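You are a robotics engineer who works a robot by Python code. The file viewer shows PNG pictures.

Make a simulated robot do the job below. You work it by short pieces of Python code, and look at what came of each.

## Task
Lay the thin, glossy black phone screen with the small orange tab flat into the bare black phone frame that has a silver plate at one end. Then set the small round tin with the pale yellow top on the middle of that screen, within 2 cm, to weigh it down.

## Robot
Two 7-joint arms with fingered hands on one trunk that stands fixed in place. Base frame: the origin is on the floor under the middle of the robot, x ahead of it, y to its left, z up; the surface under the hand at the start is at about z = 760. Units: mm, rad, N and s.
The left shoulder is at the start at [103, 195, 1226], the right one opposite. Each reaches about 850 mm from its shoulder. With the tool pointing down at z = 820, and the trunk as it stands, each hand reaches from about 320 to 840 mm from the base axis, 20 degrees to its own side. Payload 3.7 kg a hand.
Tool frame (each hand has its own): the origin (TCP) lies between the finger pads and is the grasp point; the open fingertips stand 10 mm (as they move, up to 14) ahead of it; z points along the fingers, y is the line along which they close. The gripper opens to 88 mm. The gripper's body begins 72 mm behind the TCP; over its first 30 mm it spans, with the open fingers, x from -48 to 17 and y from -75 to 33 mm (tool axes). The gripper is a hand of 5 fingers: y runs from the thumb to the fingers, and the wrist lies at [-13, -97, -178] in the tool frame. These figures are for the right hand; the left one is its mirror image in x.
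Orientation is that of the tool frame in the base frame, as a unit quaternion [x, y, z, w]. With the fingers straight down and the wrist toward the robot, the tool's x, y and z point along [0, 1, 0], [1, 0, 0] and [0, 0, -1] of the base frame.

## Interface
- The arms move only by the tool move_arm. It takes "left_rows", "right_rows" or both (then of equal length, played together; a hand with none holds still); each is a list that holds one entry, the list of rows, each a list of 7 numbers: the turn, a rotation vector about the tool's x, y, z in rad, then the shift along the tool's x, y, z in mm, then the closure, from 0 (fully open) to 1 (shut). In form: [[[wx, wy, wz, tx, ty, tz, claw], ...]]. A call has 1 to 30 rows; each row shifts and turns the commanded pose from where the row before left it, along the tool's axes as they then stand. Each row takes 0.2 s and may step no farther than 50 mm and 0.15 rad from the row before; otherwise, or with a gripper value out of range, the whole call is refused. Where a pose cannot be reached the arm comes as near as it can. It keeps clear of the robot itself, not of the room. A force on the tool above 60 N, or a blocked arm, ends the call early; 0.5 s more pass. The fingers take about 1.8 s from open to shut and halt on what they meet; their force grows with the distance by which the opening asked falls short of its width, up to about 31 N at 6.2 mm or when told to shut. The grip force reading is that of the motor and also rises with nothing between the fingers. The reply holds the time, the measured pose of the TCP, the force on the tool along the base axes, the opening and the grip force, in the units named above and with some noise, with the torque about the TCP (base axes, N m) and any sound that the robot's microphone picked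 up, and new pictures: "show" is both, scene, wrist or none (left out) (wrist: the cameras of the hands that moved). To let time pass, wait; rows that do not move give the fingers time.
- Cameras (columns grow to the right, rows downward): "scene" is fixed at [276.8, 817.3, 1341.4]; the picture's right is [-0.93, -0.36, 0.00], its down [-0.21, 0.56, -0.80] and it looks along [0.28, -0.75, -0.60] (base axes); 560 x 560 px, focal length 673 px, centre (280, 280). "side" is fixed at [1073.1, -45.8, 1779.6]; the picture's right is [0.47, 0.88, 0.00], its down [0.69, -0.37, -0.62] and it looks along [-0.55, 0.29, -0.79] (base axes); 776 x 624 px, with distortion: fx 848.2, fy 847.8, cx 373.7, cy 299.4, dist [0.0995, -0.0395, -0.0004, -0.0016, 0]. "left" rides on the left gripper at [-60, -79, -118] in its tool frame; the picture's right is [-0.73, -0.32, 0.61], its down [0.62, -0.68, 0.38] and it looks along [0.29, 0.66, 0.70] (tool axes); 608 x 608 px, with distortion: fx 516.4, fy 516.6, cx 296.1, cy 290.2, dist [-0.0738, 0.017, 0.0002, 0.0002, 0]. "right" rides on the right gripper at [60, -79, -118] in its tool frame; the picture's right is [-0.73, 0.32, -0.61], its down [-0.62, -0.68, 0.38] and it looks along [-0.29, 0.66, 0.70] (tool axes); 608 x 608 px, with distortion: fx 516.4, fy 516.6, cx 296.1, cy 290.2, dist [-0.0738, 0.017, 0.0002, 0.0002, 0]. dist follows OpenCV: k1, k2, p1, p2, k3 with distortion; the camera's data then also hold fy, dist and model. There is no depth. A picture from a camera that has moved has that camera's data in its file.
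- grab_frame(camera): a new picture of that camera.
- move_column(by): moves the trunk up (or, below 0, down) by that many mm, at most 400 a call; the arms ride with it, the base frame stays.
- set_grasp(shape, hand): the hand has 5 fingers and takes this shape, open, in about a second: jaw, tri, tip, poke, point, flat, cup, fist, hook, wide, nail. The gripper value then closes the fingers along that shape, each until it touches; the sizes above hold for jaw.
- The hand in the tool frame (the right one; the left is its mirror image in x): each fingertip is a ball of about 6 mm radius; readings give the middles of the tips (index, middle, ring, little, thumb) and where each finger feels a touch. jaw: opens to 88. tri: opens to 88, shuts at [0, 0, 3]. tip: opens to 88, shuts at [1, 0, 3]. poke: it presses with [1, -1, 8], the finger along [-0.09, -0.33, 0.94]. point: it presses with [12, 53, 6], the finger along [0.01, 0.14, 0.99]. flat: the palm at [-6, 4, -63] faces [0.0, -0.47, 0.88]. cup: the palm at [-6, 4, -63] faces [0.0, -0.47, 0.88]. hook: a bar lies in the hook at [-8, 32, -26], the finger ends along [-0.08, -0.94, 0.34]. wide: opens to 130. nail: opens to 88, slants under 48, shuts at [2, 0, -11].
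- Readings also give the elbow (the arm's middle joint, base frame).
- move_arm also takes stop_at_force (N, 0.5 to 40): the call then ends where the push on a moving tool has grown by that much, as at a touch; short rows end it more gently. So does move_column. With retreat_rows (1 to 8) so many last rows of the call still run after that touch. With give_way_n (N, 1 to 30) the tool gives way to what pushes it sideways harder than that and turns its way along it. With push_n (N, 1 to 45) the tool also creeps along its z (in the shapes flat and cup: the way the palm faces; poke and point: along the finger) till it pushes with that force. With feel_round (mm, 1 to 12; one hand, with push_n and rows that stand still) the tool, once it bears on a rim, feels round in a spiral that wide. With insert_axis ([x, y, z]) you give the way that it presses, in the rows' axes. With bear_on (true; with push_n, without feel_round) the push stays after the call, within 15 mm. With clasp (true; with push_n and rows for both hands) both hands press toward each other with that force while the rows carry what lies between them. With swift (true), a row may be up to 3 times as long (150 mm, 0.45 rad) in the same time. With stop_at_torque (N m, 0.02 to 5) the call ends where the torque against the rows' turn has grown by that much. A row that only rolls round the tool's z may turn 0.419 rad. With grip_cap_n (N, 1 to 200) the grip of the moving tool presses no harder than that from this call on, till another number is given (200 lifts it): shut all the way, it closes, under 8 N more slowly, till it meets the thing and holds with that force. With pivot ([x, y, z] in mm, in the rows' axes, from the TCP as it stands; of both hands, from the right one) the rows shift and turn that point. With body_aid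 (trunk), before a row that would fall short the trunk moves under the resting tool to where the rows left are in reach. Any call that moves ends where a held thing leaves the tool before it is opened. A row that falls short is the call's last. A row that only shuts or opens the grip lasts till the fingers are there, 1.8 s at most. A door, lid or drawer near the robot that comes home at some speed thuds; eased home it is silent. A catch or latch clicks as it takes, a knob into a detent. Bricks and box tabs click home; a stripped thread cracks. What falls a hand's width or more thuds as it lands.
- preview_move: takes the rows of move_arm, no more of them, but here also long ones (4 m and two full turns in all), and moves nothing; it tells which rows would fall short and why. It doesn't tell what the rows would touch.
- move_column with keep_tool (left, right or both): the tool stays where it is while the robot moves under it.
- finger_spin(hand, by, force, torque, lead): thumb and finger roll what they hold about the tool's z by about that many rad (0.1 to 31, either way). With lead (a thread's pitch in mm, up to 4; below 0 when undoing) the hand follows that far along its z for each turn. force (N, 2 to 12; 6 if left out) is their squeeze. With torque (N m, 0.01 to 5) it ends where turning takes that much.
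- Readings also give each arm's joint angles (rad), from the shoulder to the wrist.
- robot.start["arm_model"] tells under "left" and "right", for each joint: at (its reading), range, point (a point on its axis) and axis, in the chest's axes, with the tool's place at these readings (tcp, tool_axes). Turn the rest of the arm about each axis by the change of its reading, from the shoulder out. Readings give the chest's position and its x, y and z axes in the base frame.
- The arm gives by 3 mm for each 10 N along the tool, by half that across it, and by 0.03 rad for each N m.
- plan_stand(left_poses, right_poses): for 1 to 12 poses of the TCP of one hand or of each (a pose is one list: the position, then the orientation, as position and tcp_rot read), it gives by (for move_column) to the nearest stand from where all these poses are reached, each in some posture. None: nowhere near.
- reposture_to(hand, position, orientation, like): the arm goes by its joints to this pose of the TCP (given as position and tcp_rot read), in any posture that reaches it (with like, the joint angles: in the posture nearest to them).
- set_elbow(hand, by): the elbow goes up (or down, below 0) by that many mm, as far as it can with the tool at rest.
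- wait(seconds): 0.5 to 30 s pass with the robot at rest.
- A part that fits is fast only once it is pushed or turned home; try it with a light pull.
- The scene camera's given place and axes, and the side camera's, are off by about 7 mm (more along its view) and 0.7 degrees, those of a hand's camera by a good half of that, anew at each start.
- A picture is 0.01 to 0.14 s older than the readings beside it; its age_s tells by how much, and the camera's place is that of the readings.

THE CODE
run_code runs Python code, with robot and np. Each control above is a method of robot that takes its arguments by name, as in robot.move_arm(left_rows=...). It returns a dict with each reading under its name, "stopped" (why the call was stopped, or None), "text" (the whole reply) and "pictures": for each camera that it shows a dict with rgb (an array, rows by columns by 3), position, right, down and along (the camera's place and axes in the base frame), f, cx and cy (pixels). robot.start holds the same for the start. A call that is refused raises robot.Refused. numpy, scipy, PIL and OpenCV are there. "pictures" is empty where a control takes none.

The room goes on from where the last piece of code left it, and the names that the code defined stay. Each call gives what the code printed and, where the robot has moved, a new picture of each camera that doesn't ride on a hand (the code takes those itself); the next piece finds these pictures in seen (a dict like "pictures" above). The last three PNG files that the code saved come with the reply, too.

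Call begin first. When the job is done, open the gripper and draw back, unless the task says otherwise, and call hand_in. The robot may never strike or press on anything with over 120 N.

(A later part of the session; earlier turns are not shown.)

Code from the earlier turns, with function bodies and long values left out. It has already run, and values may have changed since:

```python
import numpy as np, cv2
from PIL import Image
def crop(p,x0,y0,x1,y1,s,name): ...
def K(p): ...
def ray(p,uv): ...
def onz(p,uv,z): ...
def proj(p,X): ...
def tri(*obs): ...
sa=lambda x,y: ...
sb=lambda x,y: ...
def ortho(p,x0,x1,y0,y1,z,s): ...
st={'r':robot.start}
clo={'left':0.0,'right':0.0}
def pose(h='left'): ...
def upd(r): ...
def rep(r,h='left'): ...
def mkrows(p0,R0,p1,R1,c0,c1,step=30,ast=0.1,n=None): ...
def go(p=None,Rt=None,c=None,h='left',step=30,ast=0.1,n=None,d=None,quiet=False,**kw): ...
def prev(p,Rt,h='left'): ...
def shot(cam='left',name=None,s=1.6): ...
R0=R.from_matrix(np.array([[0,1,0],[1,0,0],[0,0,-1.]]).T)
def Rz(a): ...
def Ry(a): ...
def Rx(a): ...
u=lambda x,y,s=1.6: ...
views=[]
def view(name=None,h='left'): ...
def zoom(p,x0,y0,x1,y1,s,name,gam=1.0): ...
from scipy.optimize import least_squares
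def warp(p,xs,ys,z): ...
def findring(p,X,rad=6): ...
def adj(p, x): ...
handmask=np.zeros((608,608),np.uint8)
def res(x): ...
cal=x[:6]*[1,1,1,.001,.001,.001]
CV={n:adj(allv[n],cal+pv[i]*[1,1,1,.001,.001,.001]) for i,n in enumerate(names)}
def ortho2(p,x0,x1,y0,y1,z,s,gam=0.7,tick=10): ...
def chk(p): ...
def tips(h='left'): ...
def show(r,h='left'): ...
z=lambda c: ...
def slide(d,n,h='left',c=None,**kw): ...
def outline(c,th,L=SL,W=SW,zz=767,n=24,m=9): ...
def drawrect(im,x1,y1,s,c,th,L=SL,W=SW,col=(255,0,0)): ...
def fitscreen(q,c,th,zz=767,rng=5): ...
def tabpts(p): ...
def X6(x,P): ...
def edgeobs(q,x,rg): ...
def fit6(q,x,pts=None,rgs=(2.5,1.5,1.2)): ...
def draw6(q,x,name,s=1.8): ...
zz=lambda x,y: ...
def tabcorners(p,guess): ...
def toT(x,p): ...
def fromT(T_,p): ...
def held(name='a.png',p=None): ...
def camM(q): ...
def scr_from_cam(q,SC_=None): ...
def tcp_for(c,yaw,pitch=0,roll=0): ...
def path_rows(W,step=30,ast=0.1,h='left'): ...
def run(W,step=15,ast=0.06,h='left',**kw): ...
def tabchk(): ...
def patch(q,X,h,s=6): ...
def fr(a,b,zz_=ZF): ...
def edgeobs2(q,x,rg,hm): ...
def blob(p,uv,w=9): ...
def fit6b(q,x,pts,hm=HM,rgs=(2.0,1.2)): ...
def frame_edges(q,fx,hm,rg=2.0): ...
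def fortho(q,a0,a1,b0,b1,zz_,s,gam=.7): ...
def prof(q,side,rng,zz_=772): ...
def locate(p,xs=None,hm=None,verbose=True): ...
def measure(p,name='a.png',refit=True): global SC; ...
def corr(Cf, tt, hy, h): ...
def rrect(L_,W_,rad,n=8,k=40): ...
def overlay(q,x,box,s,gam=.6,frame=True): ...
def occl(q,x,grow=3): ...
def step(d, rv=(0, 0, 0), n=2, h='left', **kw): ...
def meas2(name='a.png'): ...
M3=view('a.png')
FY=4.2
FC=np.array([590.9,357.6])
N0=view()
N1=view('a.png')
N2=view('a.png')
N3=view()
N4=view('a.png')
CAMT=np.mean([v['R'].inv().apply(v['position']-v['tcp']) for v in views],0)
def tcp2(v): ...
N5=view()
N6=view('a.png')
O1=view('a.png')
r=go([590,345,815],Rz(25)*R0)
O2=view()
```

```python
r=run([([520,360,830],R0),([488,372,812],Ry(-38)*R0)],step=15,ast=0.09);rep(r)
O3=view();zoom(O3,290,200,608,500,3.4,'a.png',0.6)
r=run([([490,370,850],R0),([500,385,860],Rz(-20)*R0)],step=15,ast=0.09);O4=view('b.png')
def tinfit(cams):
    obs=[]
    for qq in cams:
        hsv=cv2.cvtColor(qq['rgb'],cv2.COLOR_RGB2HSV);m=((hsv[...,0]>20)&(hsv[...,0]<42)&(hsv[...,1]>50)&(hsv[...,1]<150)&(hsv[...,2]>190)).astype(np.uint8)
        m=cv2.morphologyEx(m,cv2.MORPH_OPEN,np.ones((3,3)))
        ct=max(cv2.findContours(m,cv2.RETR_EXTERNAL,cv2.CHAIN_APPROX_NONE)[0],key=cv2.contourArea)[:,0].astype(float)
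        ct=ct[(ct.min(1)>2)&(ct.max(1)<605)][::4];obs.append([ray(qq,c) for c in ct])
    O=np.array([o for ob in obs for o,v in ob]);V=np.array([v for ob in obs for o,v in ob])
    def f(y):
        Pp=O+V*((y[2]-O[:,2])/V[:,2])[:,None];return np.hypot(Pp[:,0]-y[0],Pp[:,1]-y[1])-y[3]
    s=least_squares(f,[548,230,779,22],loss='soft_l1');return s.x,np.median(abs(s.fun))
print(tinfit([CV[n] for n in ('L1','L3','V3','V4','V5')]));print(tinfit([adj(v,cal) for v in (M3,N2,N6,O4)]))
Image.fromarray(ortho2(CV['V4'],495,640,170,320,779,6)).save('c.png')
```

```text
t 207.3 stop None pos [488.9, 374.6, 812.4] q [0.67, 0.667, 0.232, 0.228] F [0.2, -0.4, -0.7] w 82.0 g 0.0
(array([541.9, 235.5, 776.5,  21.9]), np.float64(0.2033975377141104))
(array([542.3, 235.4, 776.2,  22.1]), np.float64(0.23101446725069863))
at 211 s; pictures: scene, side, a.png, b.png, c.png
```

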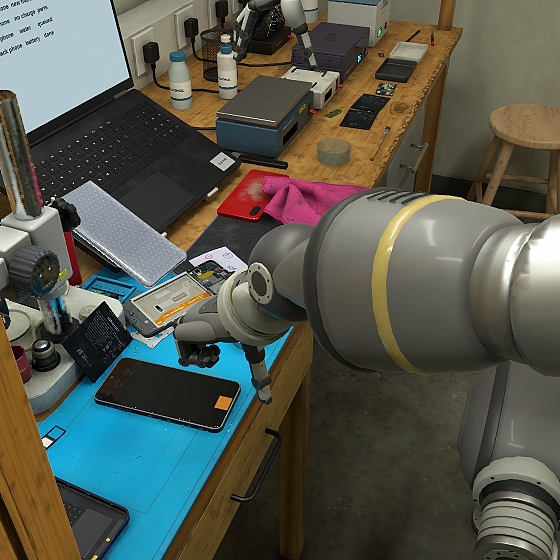

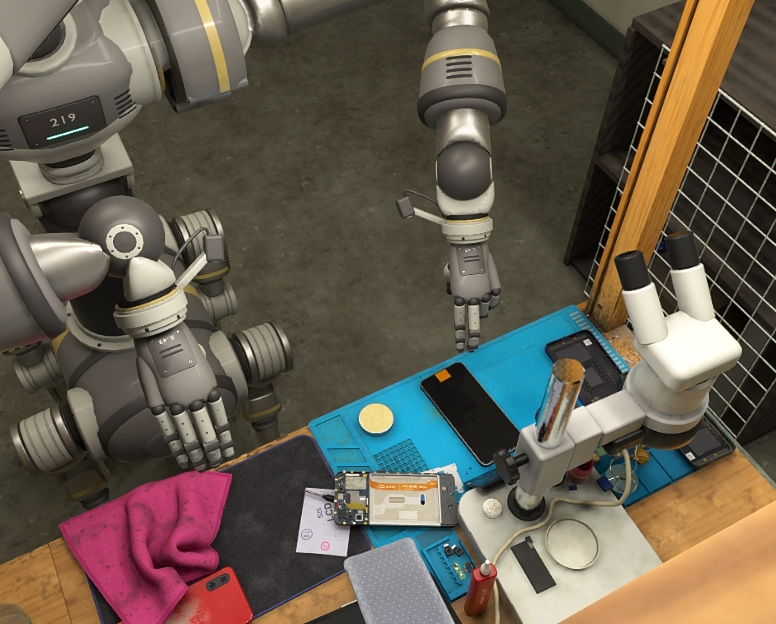

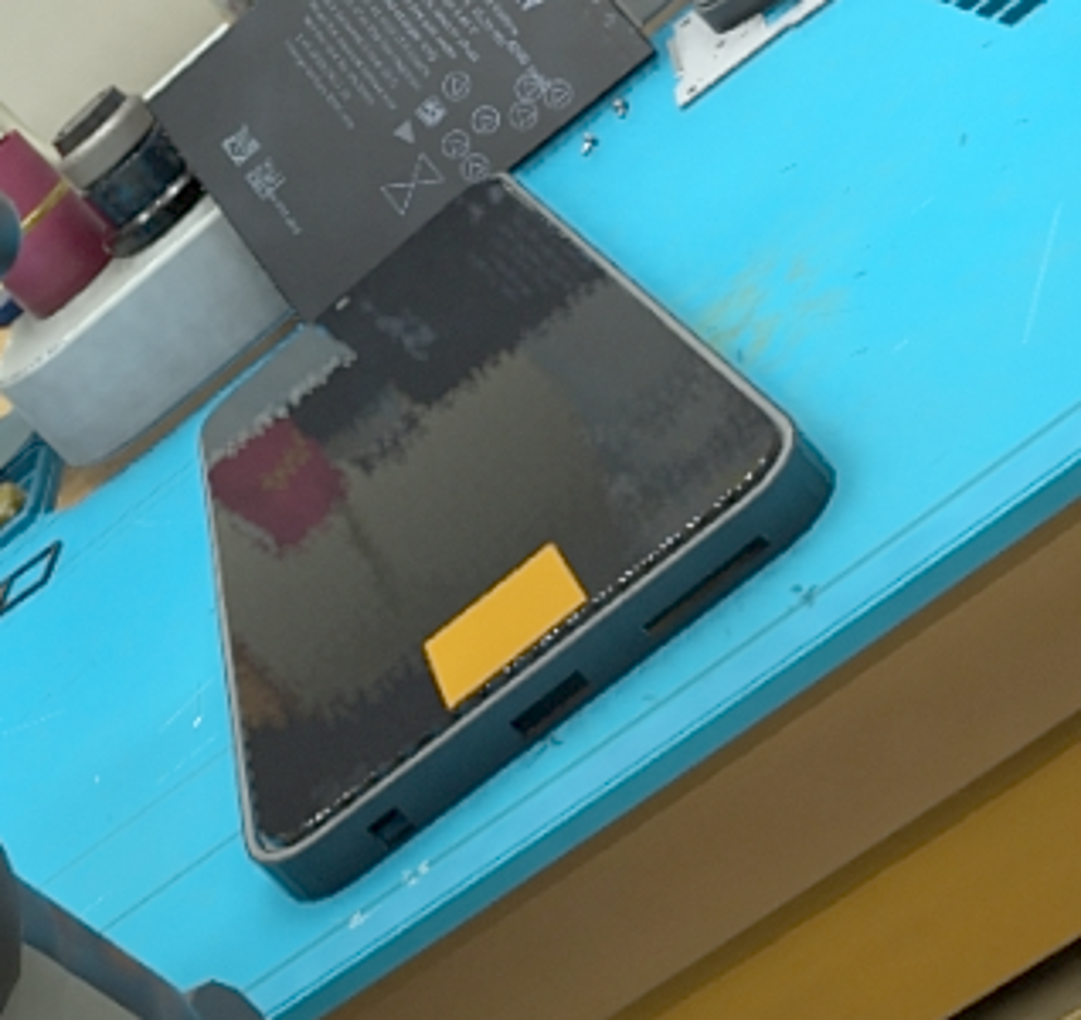

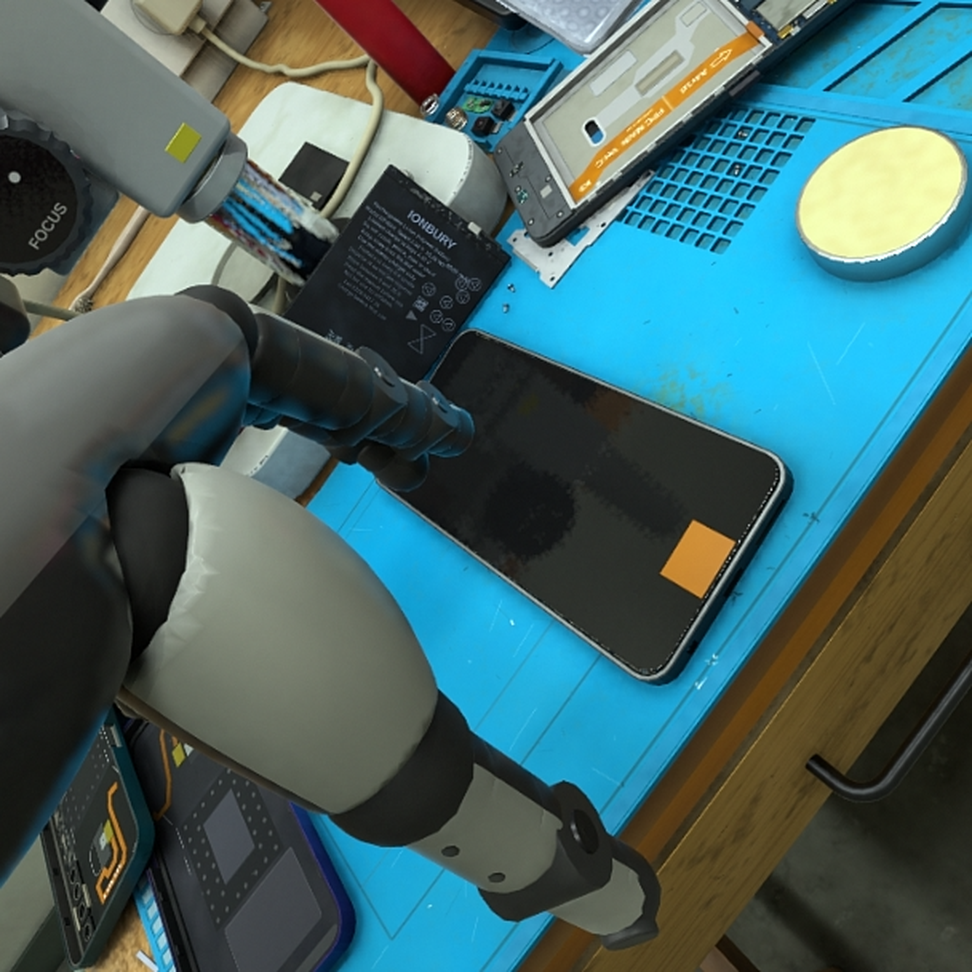

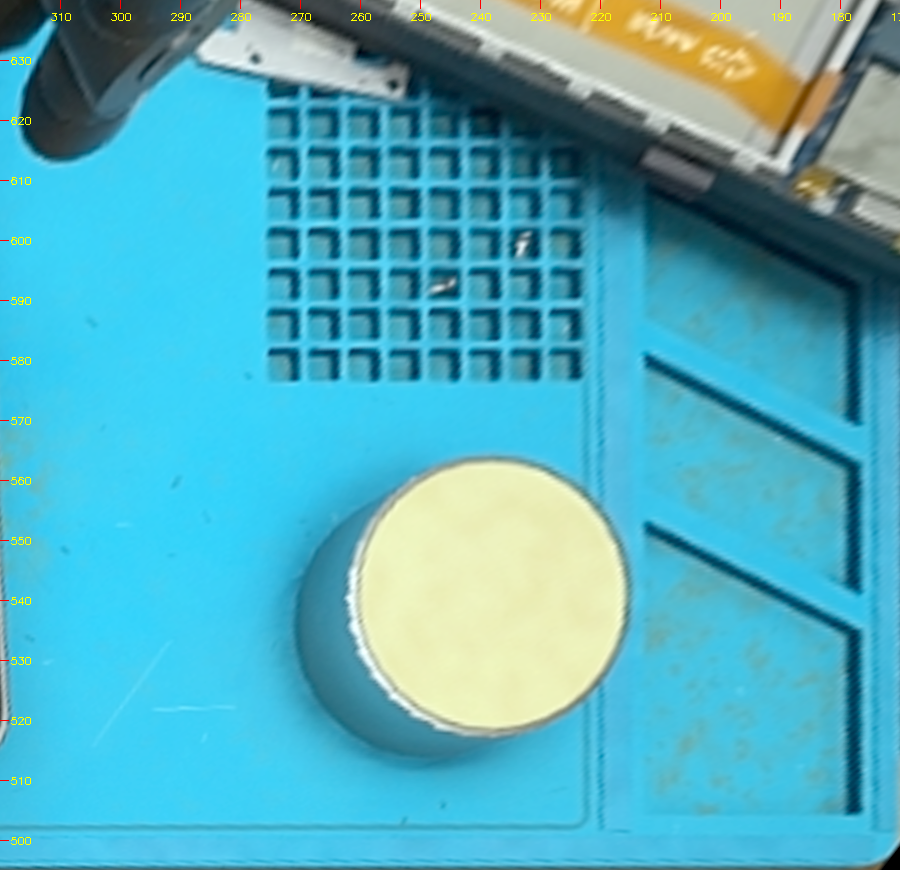

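```python
r=go([541.5,235.5,825],R0,c=0.25,step=20)
r=go([541.5,235.5,795],R0,step=8,stop_at_force=4);print(r['left_elbow'])
T0=view();print(T0['tcp'],tcp2(T0))
r=go([541.5,235.5,781],R0,step=4,stop_at_force=3)
r=go(d=[0,0,-9],step=1.2,stop_at_force=2);show(r)
T1=view('a.png');print(T1['tcp'],tcp2(T1),tips()[[0,1,4]])
```

```text
t 213.2 stop None pos [540.0, 235.5, 825.3] q [0.709, 0.705, -0.001, 0.001] F [-0.3, -0.8, 0.6] w 68.0 g 0.1
t 214.8 stop None pos [541.6, 235.5, 792.8] q [0.707, 0.707, -0.001, -0.002] F [-0.3, -0.7, -0.4] w 65.3 g 0.1
[266.7, 487.8, 1045.8]
[541.6 235.4 792.9] [542.  234.7 791.6]
t 216.4 stop None pos [542.2, 236.6, 781.8] q [0.707, 0.707, -0.001, -0.002] F [1.2, 0.6, 0.0] w 65.3 g 0.0
t 218.4 stop None pos [543.0, 236.1, 771.6] q [0.707, 0.707, 0.0, -0.003] F [0.4, -0.2, 0.3] w 65.2 g 0.0
t 218.4 stop None pos [543.0, 236.1, 771.6] q [0.707, 0.707, 0.0, -0.003] F [0.4, -0.2, 0.3] w 65.2 g 0.0
   tips [[-7.2, 39.2, 3.1], [7.5, 38.6, 2.7], [21.4, -6.2, -45.9], [31.6, -7.5, -52.4], [0.4, -40.1, 2.0]] 
   touch [None, [11.4, 36.4, 6.2], None, None, None] meanF None T [0.0, -0.01, 0.0]
[542.8 235.8 771.6] [541.6 235.8 773.9] [[582.  228.6 768.3]
 [581.4 243.3 768.7]
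 [502.7 236.2 769.8]]
at 219 s; pictures: scene, side, a.png
```

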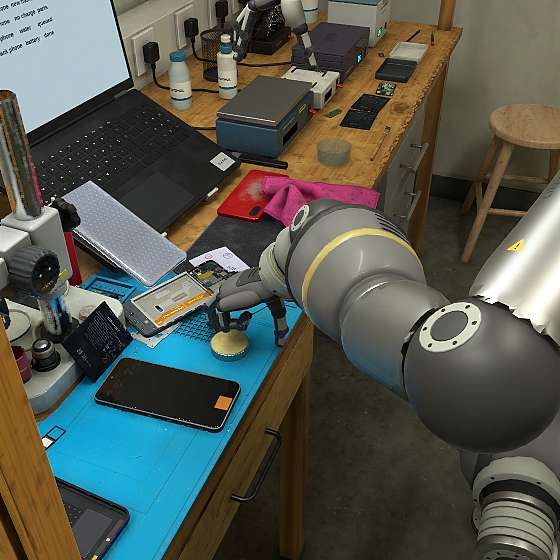

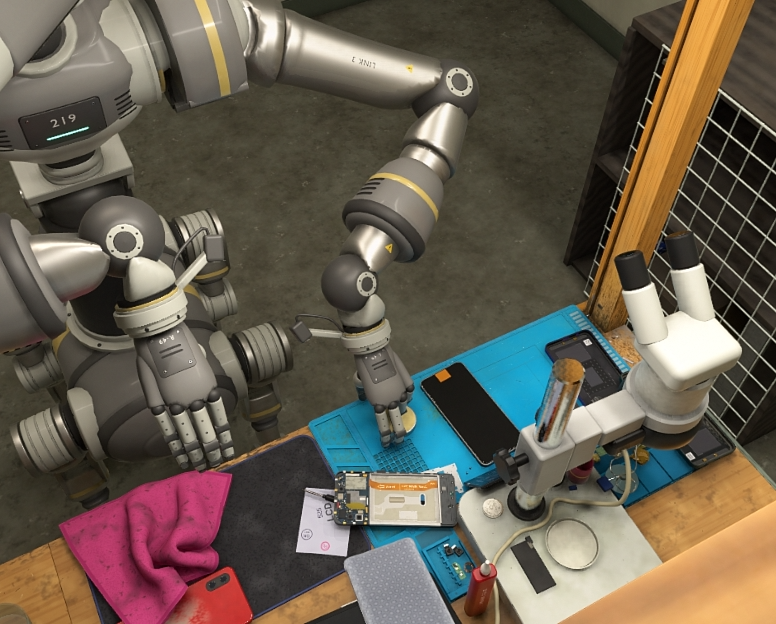

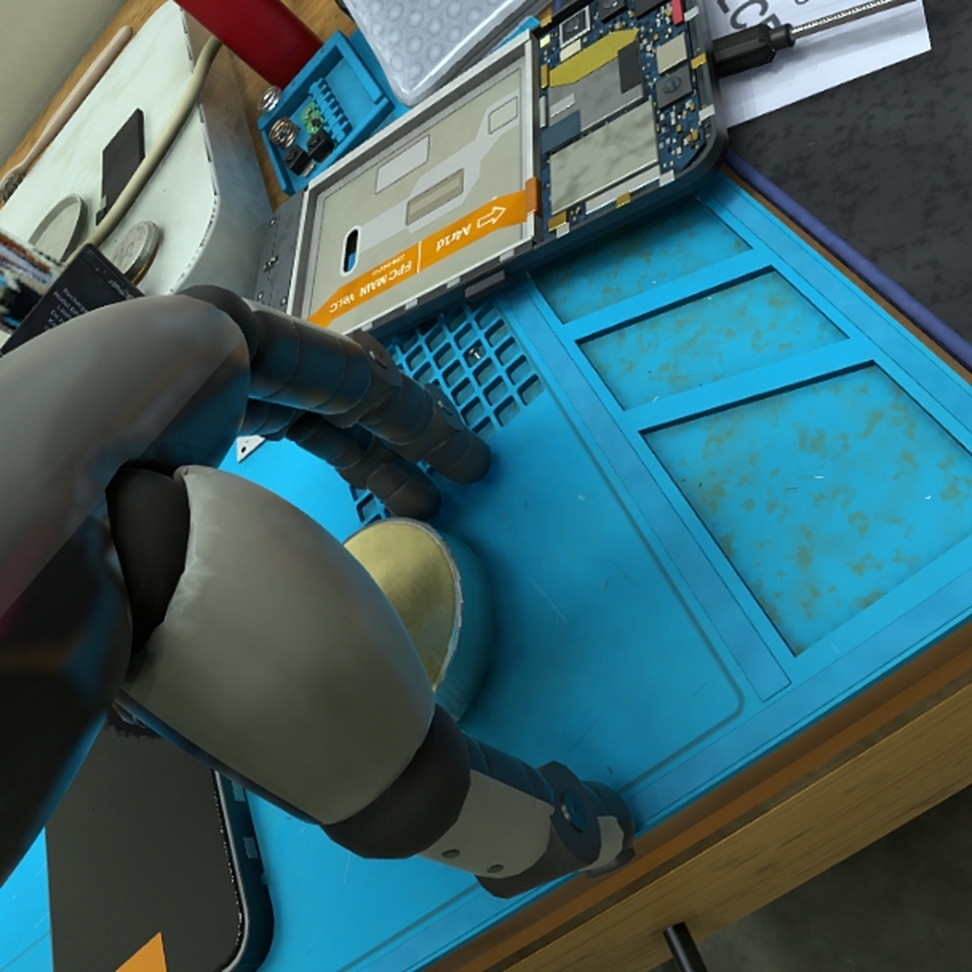

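```python
Image.fromarray(np.hstack([T0['rgb'],T1['rgb']])).resize((1700,850),Image.LANCZOS).save('a.png')
Image.fromarray(np.hstack([ortho2(adj(m,cal),490,630,190,330,776.4,4) for m in (O4,T0,T1)])).save('b.png')
zoom(seen['scene'],180,280,320,400,7,'c.png',0.8)
```

```text
at 219 s; pictures: a.png, b.png, c.png
```

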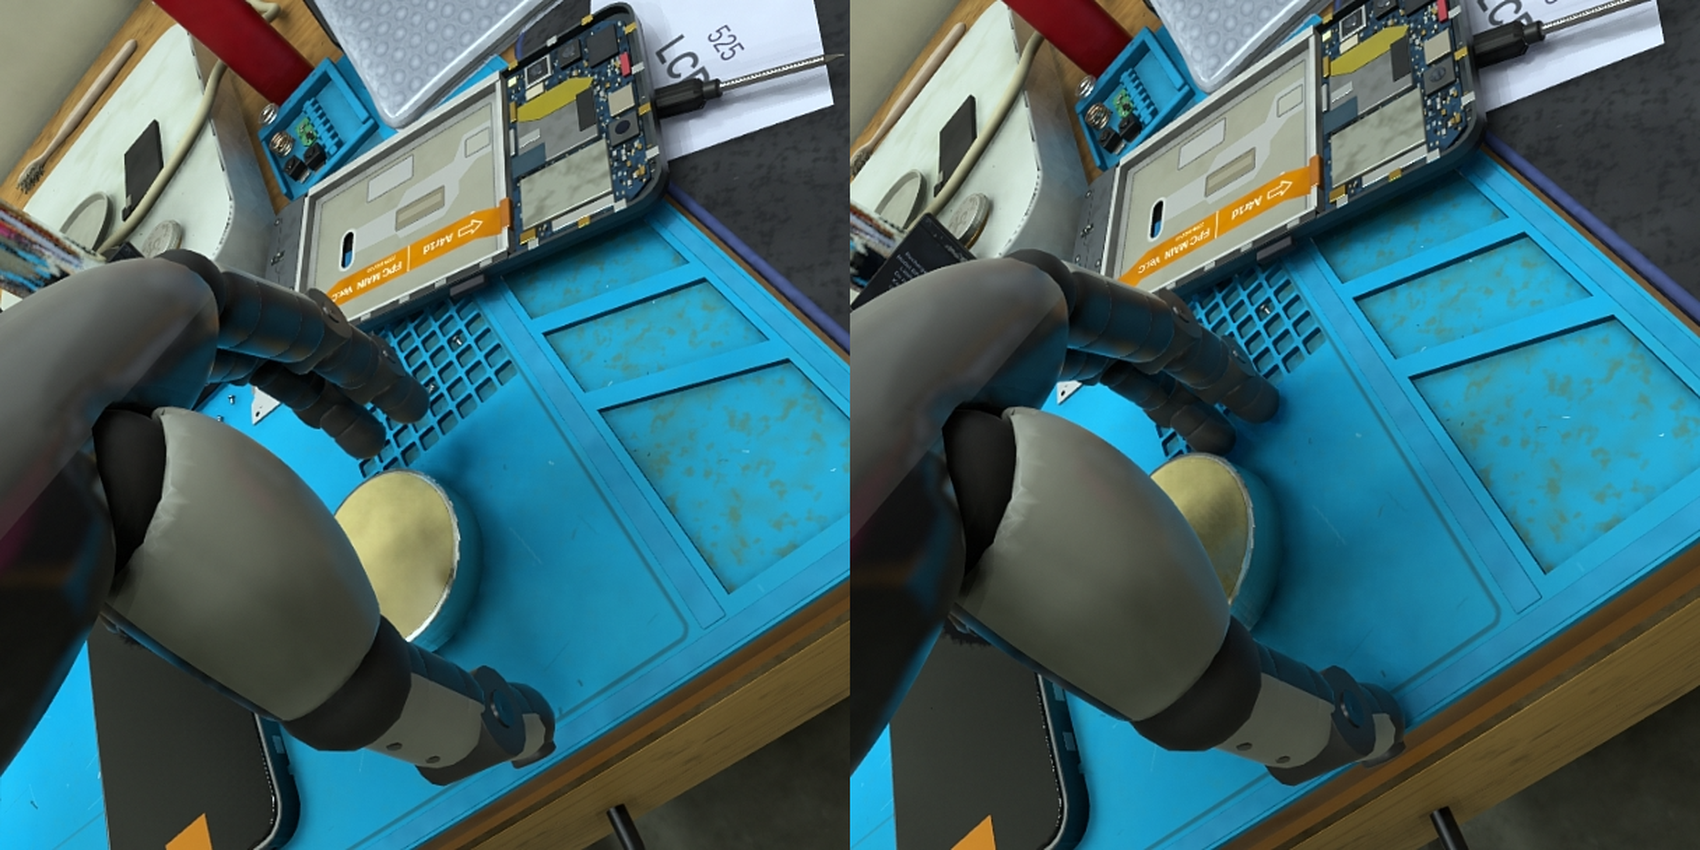

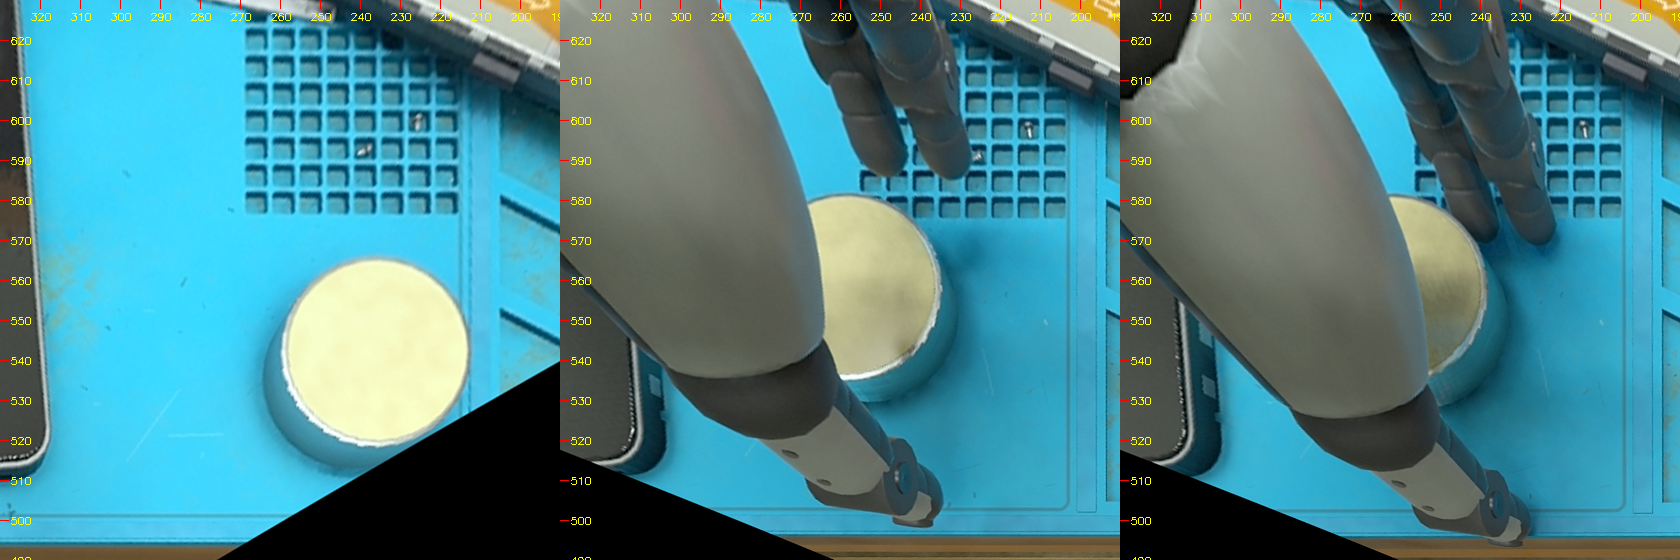

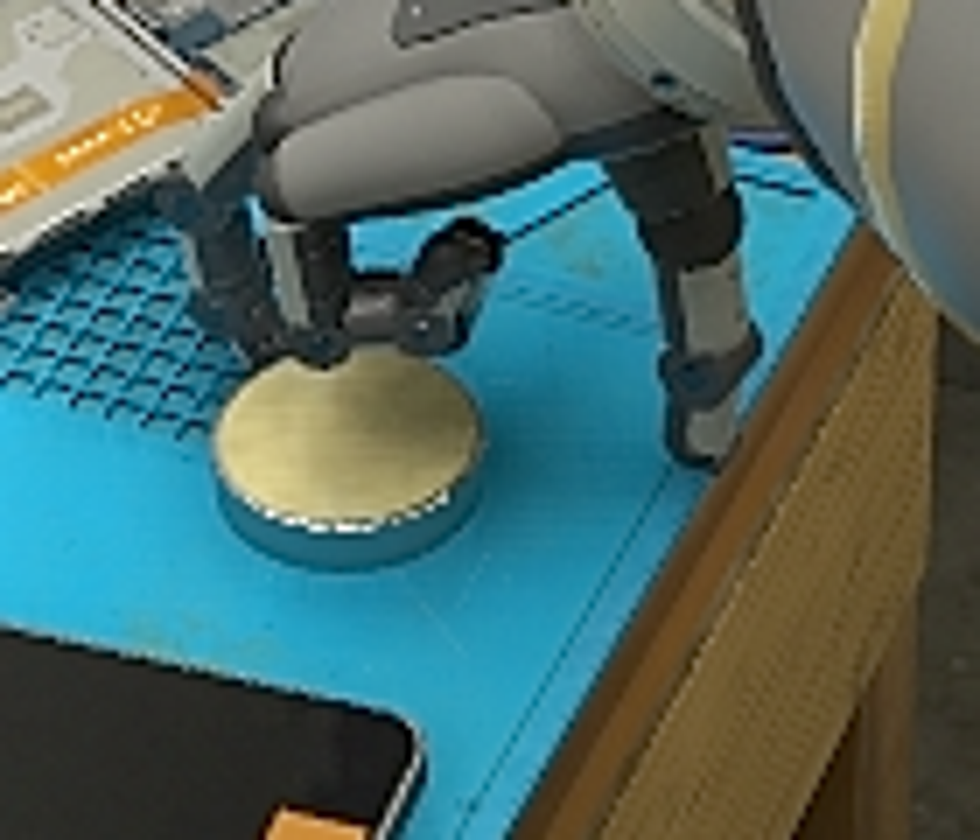

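```python
r=go(d=[2,-2,4],n=2)
r=go(d=[0,0,25],step=8)
r=go([525,290,835],R0,step=15)
T2=view('a.png');r=upd(robot.wait(seconds=1.0));T3=view()
def tin2(qq,c0):
    E=[];img=qq['rgb'].astype(np.float32);c=np.array(c0,float)
    for rg in (7,2.5):
        E=[];t=np.arange(22-rg,22+rg,.1)
        for a in np.radians(np.arange(0,360,6)):
            d=np.array([np.cos(a),np.sin(a)]);uv=proj(qq,np.c_[c+np.outer(t,d),np.full(len(t),776.4)]).astype(np.float32)
            if uv.min()<2 or uv.max()>605 or handmask[uv[:,1].astype(int),uv[:,0].astype(int)].any(): continue
            v=cv2.remap(img,uv[None,:,0],uv[None,:,1],cv2.INTER_LINEAR)[0];v=v[:,0]-v[:,2]
            if v[:3].mean()>10 and v[-3:].mean()<-10: E.append(c+d*t[np.argmax(v<0)])
        E=np.array(E);s=least_squares(lambda y:np.hypot(*(E-y[:2]).T)-y[2],[*c,22],loss='soft_l1');c=s.x[:2]
    return s.x,len(E)
t2=tin2(adj(T2,cal),[558,261]);t3=tin2(adj(T3,cal),[558,261]);print(t2,t3)
Image.fromarray(ortho2(adj(T3,cal),490,690,190,420,776.4,4)).save('b.png')
```

```text
t 219.5 stop None pos [544.3, 233.5, 777.5] q [0.707, 0.707, 0.0, -0.001] F [0.1, 0.6, 0.0] w 65.1 g 0.0
t 220.7 stop None pos [541.8, 234.0, 802.2] q [0.707, 0.707, 0.006, -0.001] F [0.2, -0.6, -0.7] w 65.1 g 0.2
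t 222.1 stop None pos [527.2, 289.8, 833.7] q [0.707, 0.707, -0.001, 0.002] F [0.5, 0.2, -0.2] w 65.1 g 0.1
(array([557.6, 260.7,  22.9]), 60) (array([557.6, 260.8,  22.9]), 60)
at 224 s; pictures: scene, side, a.png, b.png
```

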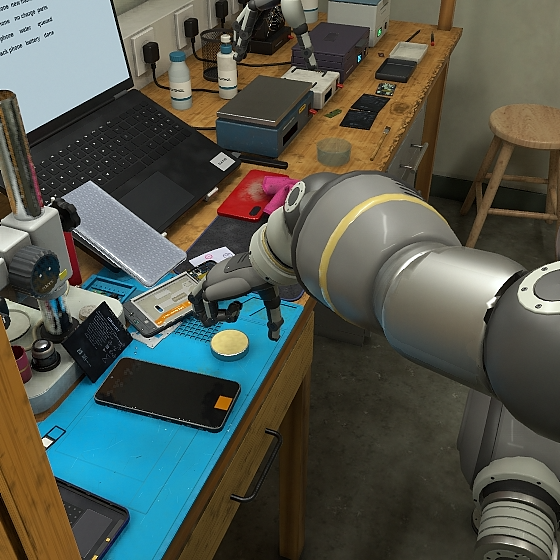

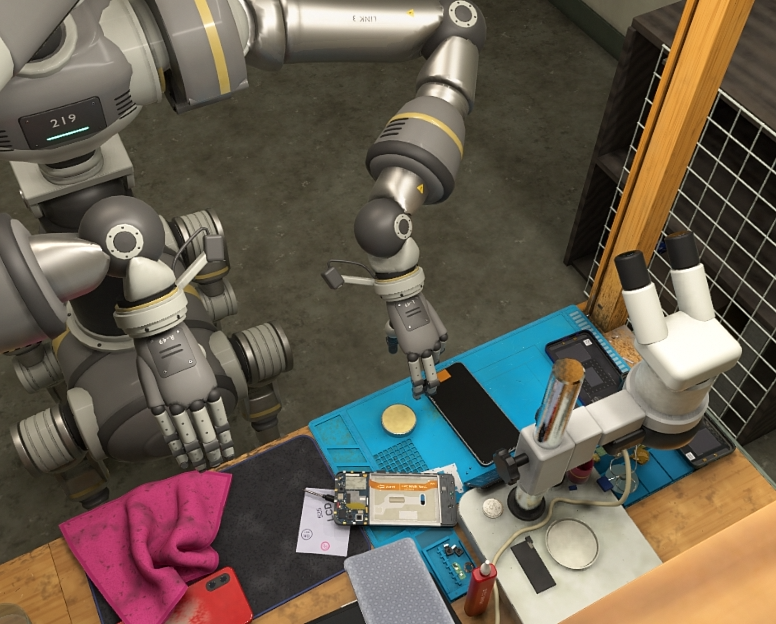

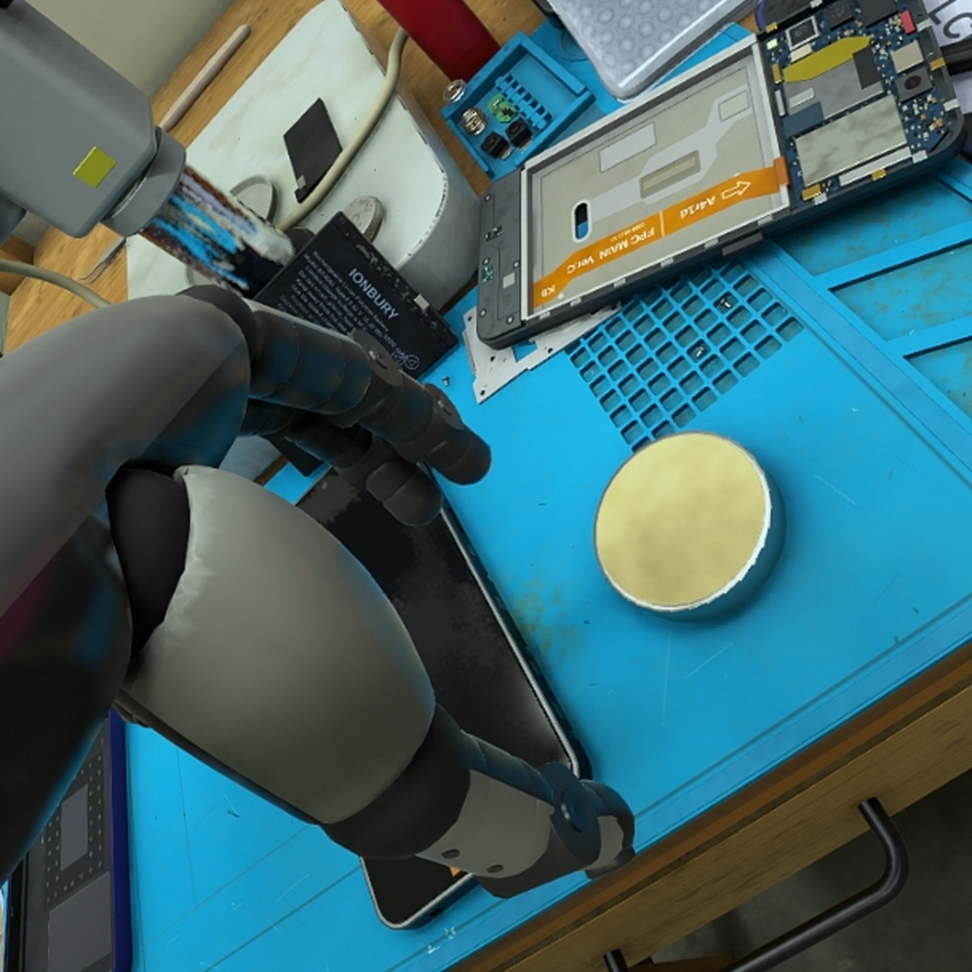

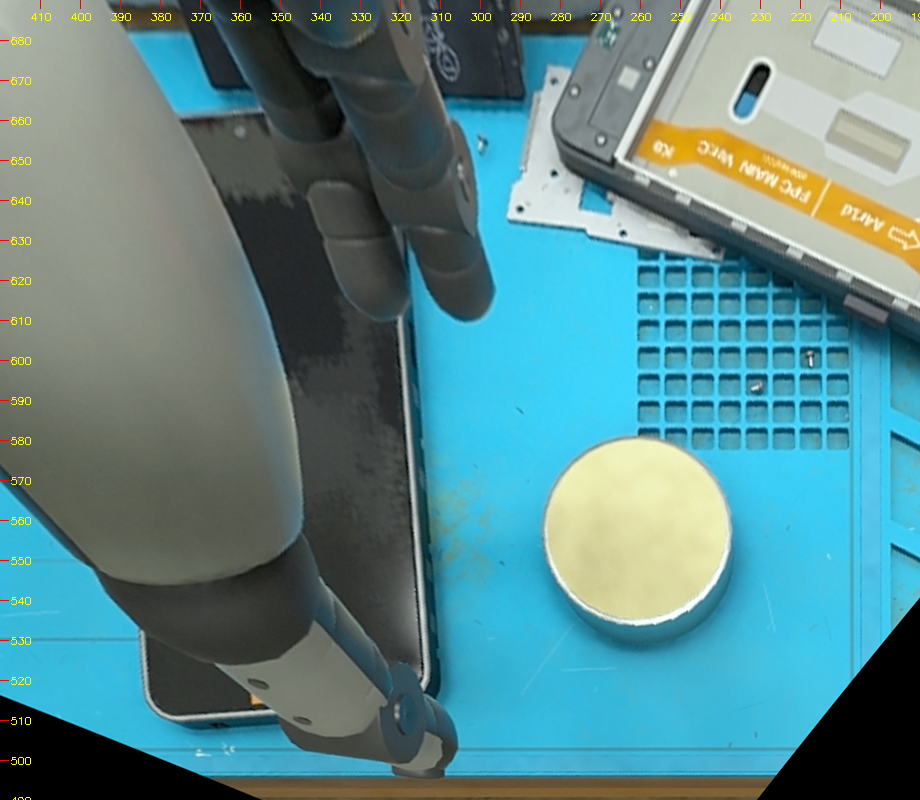

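```python
r=go([557.5,260.8,797],R0,step=12,stop_at_force=5)
T4=view();t4=tin2(adj(T4,cal),[557.6,260.8]);print(t4,T4['tcp'],tcp2(T4))
if np.hypot(*(t4[0][:2]-[557.6,260.8]))<3:
    m=(T4['tcp']+tcp2(T4))/2
    r=go(d=[557.5-m[0],260.8-m[1],781-m[2]],step=4,stop_at_force=3)
    r=go(d=[0,0,-7],step=1.2,stop_at_force=2);show(r)
    T5=view('a.png');print(tin2(adj(T5,cal),[557.6,260.8]),T5['tcp'],tcp2(T5),tips()[[0,1,4]])
```

```text
t 226.7 stop None pos [556.6, 260.5, 798.2] q [0.707, 0.707, -0.002, 0.002] F [-0.3, -0.3, -1.2] w 65.1 g 0.0
(array([557.2, 262.3,  23. ]), 45) [556.7 260.8 798.5] [556.3 261.9 798.8]
t 228.6 stop None pos [557.7, 260.5, 779.9] q [0.707, 0.707, -0.002, 0.002] F [0.0, 0.3, 0.5] w 65.1 g 0.1
t 230.2 stop None pos [557.2, 260.5, 773.3] q [0.707, 0.707, -0.002, 0.002] F [0.3, 0.7, 0.7] w 65.1 g 0.1
t 230.2 stop None pos [557.2, 260.5, 773.3] q [0.707, 0.707, -0.002, 0.002] F [0.3, 0.7, 0.7] w 65.1 g 0.1
   tips [[-7.2, 39.2, 3.1], [7.5, 38.6, 2.7], [21.4, -6.2, -45.9], [31.6, -7.5, -52.4], [0.4, -40.1, 2.0]] 
   touch None meanF None T [-0.01, 0.0, 0.02]
(array([557. , 261.8,  22.8]), 35) [557.3 260.4 773.4] [557.3 261.2 773.6] [[596.5 253.2 770.3]
 [595.9 267.9 770.7]
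 [517.2 260.8 771.4]]
at 231 s; pictures: scene, side, a.png
```

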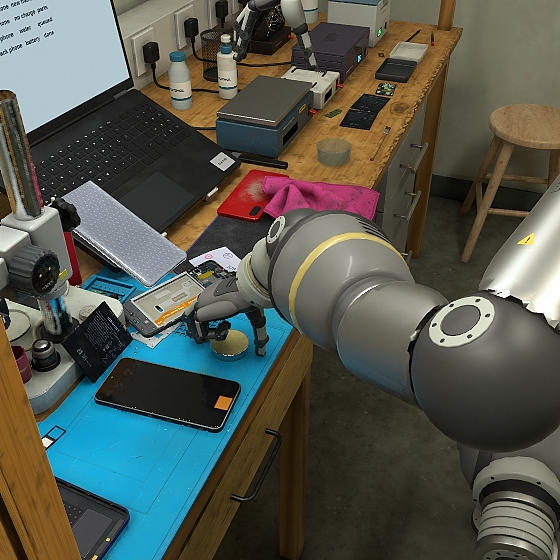

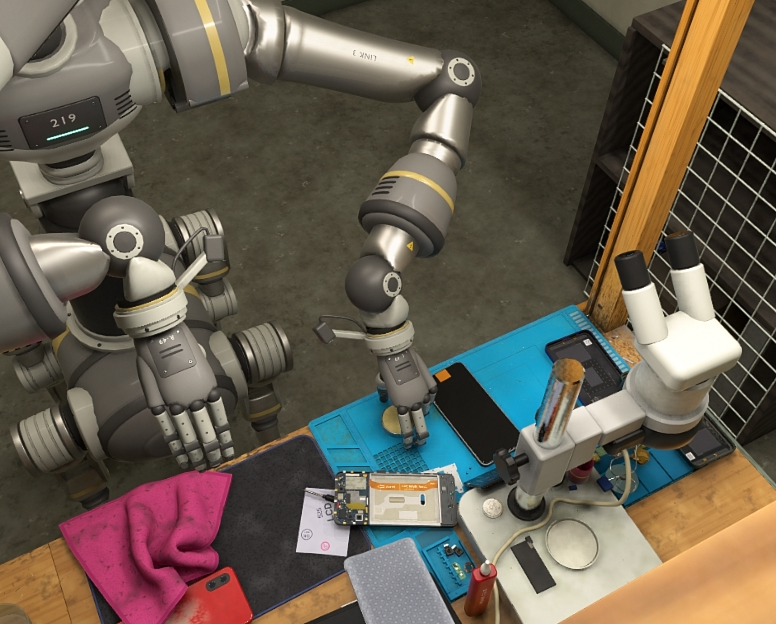

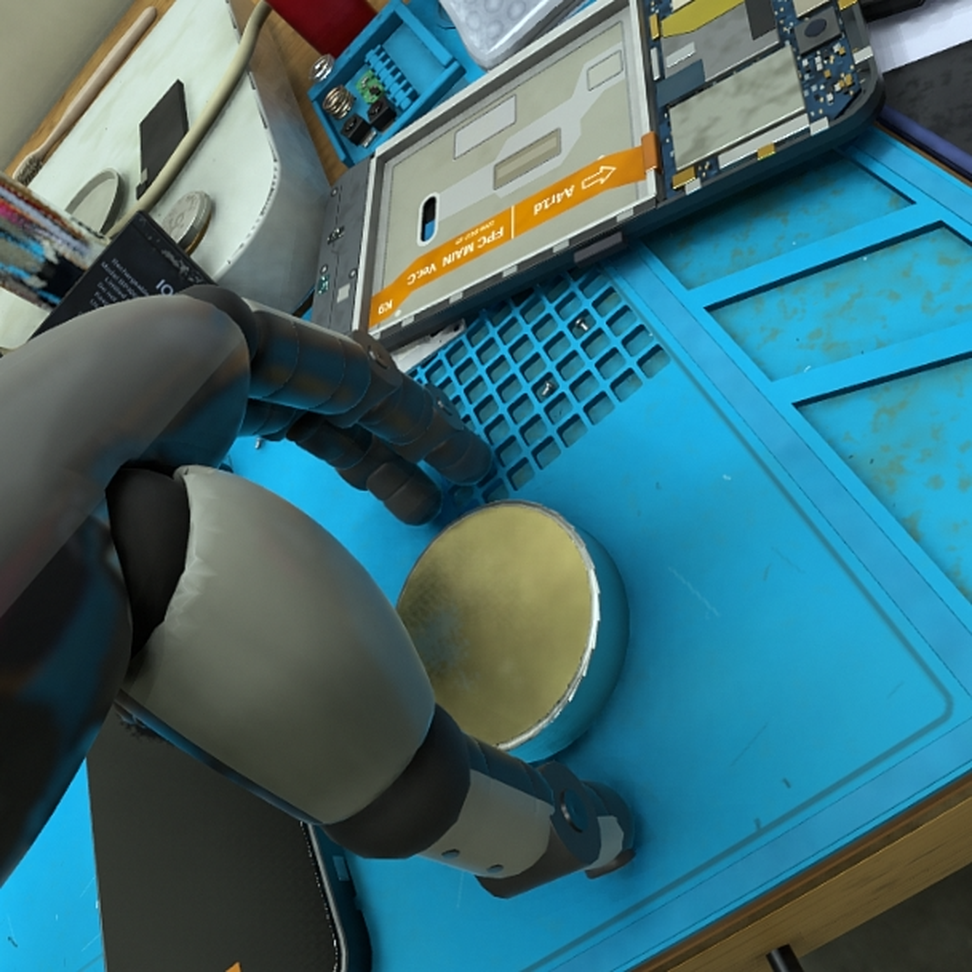

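```python
r=upd(robot.move_arm(left_rows=[[z(c) for c in (0.3,0.35,0.4,0.45,0.5,0.55,0.6,0.65,0.65,0.65)]],grip_cap_n=6)); clo['left']=0.65; show(r)
T6=view();show(st['r'])
r=slide([0,0,6],3);show(r)
r=upd(robot.wait(seconds=1));show(r)
T7=view('a.png');show(st['r'])
Image.fromarray(np.hstack([T6['rgb'],T7['rgb']])).save('b.png')
```

```text
t 233.6 stop None pos [557.3, 260.4, 773.4] q [0.707, 0.707, -0.002, 0.002] F [0.4, -0.1, -0.4] w 42.4 g 6.1
   tips [[-7.4, 28.2, 2.6], [6.6, 28.1, 3.1], [20.8, -5.6, -53.1], [29.6, -5.8, -58.2], [0.0, -27.0, 3.2]] 
   touch [[-5.1, 23.7, 3.4], [5.8, 25.2, 2.9], None, None, [-0.5, -21.7, 2.9]] meanF [0.07, 0.04, -0.23] T [0.03, -0.02, 0.04]
t 234.1 stop None pos [557.3, 260.4, 773.4] q [0.707, 0.707, -0.002, 0.002] F [0.1, 0.2, -0.5] w 42.4 g 6.0
   tips [[-7.4, 28.2, 2.6], [6.6, 28.1, 3.1], [21.7, -5.2, -55.6], [31.1, -4.9, -59.1], [0.0, -27.0, 3.2]] 
   touch [[-4.3, 24.3, 3.4], [5.9, 24.6, 3.4], None, None, [-0.3, -22.0, 3.2]] meanF [0.2, 0.67, 0.02] T [0.01, -0.01, 0.01]
t 234.9 stop None pos [559.4, 260.2, 780.0] q [0.707, 0.707, -0.001, 0.002] F [-0.1, -0.2, -0.6] w 42.4 g 5.8
   tips [[-7.4, 28.2, 2.6], [6.6, 28.1, 3.1], [21.7, -5.2, -55.6], [31.1, -4.9, -59.1], [-1.4, -27.1, 3.5]] 
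   touch [[-4.9, 24.4, 2.8], [6.7, 24.9, 4.0], None, None, [-0.9, -21.9, 2.9]] meanF None T [0.0, -0.03, 0.02]
t 235.9 stop None pos [559.3, 260.4, 779.8] q [0.707, 0.707, -0.001, 0.002] F [0.0, 0.3, -0.5] w 42.4 g 6.2
   tips [[-7.4, 28.2, 2.6], [6.6, 28.1, 3.1], [21.7, -5.2, -55.6], [31.1, -4.9, -59.1], [-1.4, -27.1, 3.5]] 
   touch [[-4.2, 23.9, 3.0], [6.0, 24.6, 3.0], None, None, [-0.7, -21.4, 2.9]] meanF [0.06, -0.01, -0.36] T [0.02, 0.0, 0.01]
t 236.4 stop None pos [559.3, 260.3, 779.8] q [0.707, 0.707, -0.001, 0.002] F [0.8, 0.0, -0.3] w 42.4 g 6.1
   tips [[-7.4, 28.2, 2.6], [6.6, 28.1, 3.1], [21.7, -5.2, -55.6], [31.1, -4.9, -59.1], [-1.4, -27.1, 3.5]] 
   touch [[-5.1, 23.7, 2.9], [5.8, 24.9, 3.0], None, None, [-1.6, -20.7, 3.4]] meanF [0.29, 0.22, -0.28] T [0.0, 0.0, 0.0]
at 236 s; pictures: scene, side, a.png, b.png
```

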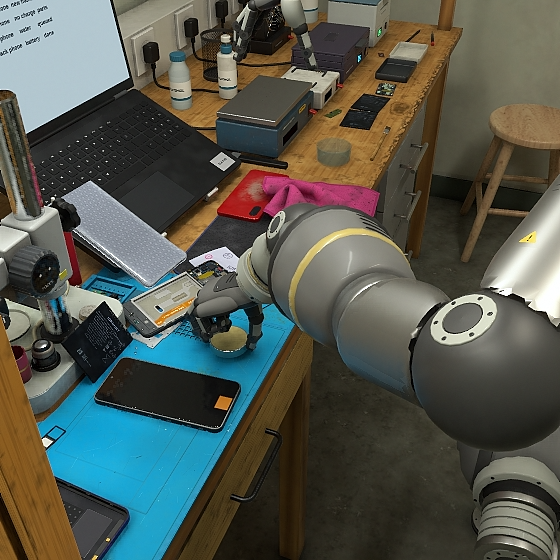

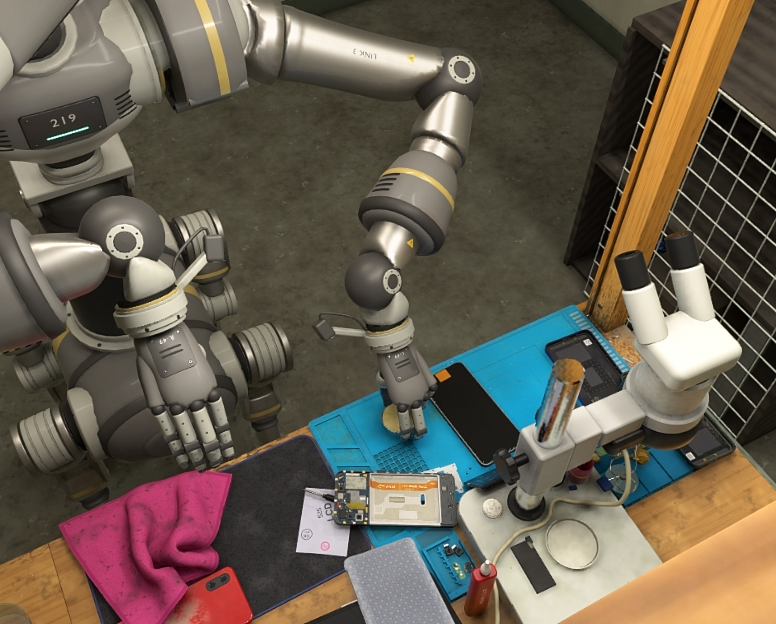

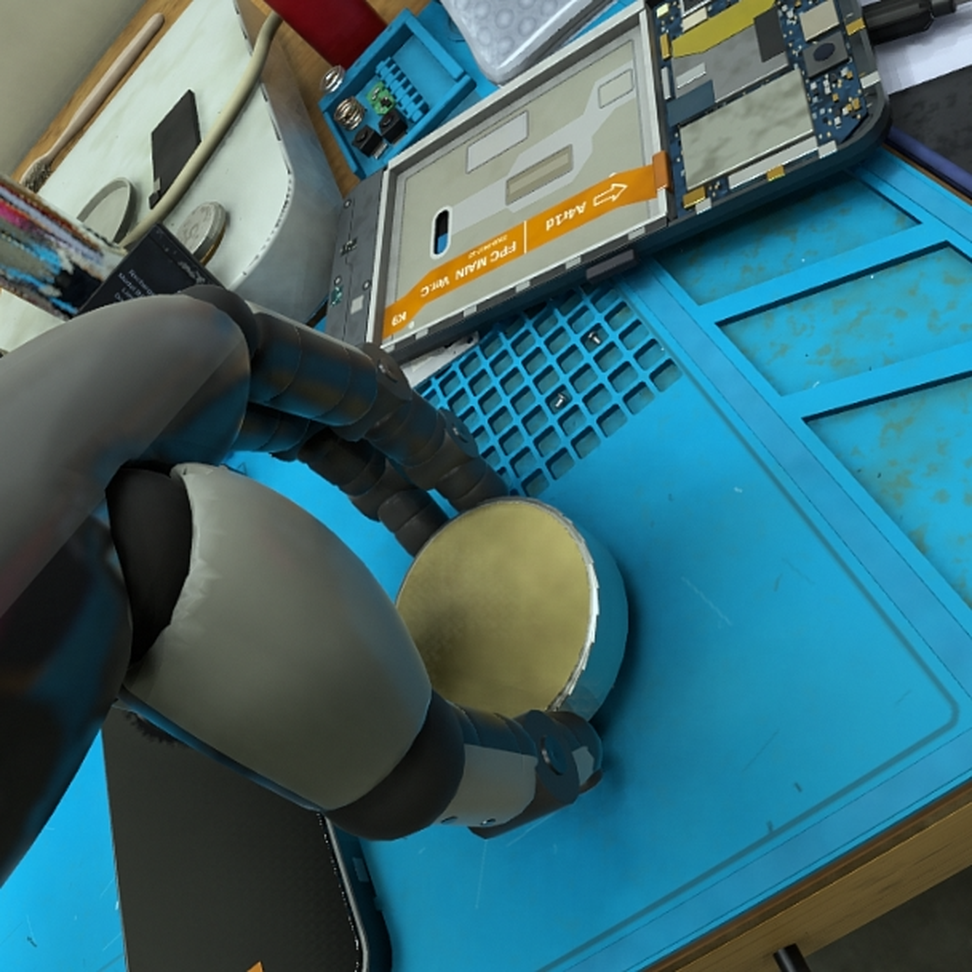

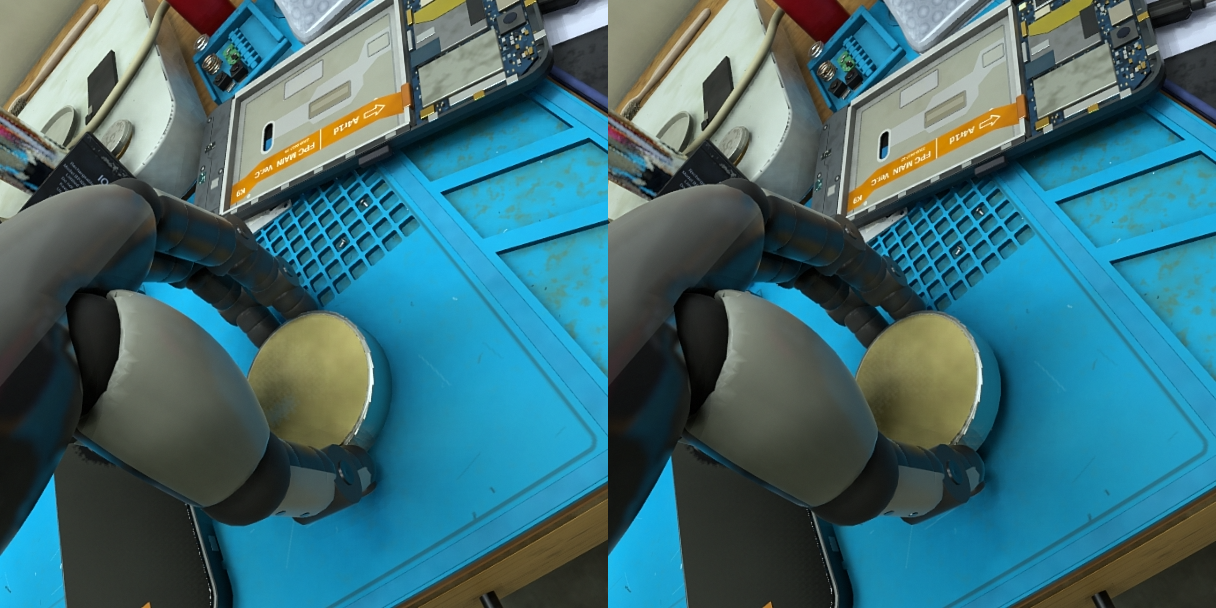

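```python
r=go(d=[0,0,18],step=6)
r=go([590.5,357,797],R0,step=12);show(r)
T8=view('a.png');print(T8['tcp'],tcp2(T8))
im=fortho(adj(T8,cal),-88,88,-46,46,772.3,6);Image.fromarray(im).save('b.png')
```

```text
t 237.4 stop None pos [559.5, 259.4, 797.9] q [0.707, 0.707, -0.001, 0.002] F [-0.4, 0.3, -0.8] w 42.3 g 5.9
t 239.6 stop None pos [589.8, 358.1, 797.1] q [0.705, 0.709, 0.0, -0.002] F [-0.5, -0.1, -0.2] w 42.1 g 6.7
t 239.6 stop None pos [589.8, 358.1, 797.1] q [0.705, 0.709, 0.0, -0.002] F [-0.5, -0.1, -0.2] w 42.1 g 6.7
   tips [[-7.4, 28.2, 2.6], [6.6, 28.1, 3.1], [20.5, -4.2, -54.2], [31.1, -4.9, -59.1], [-1.0, -26.8, 3.0]] 
   touch [[-5.2, 24.2, 3.3], [6.2, 24.2, 2.6], None, None, [-1.8, -22.5, 2.9]] meanF None T [-0.01, -0.01, -0.02]
[589.9 358.3 797. ] [589.3 358.2 796.3]
at 240 s; pictures: scene, side, a.png, b.png
```

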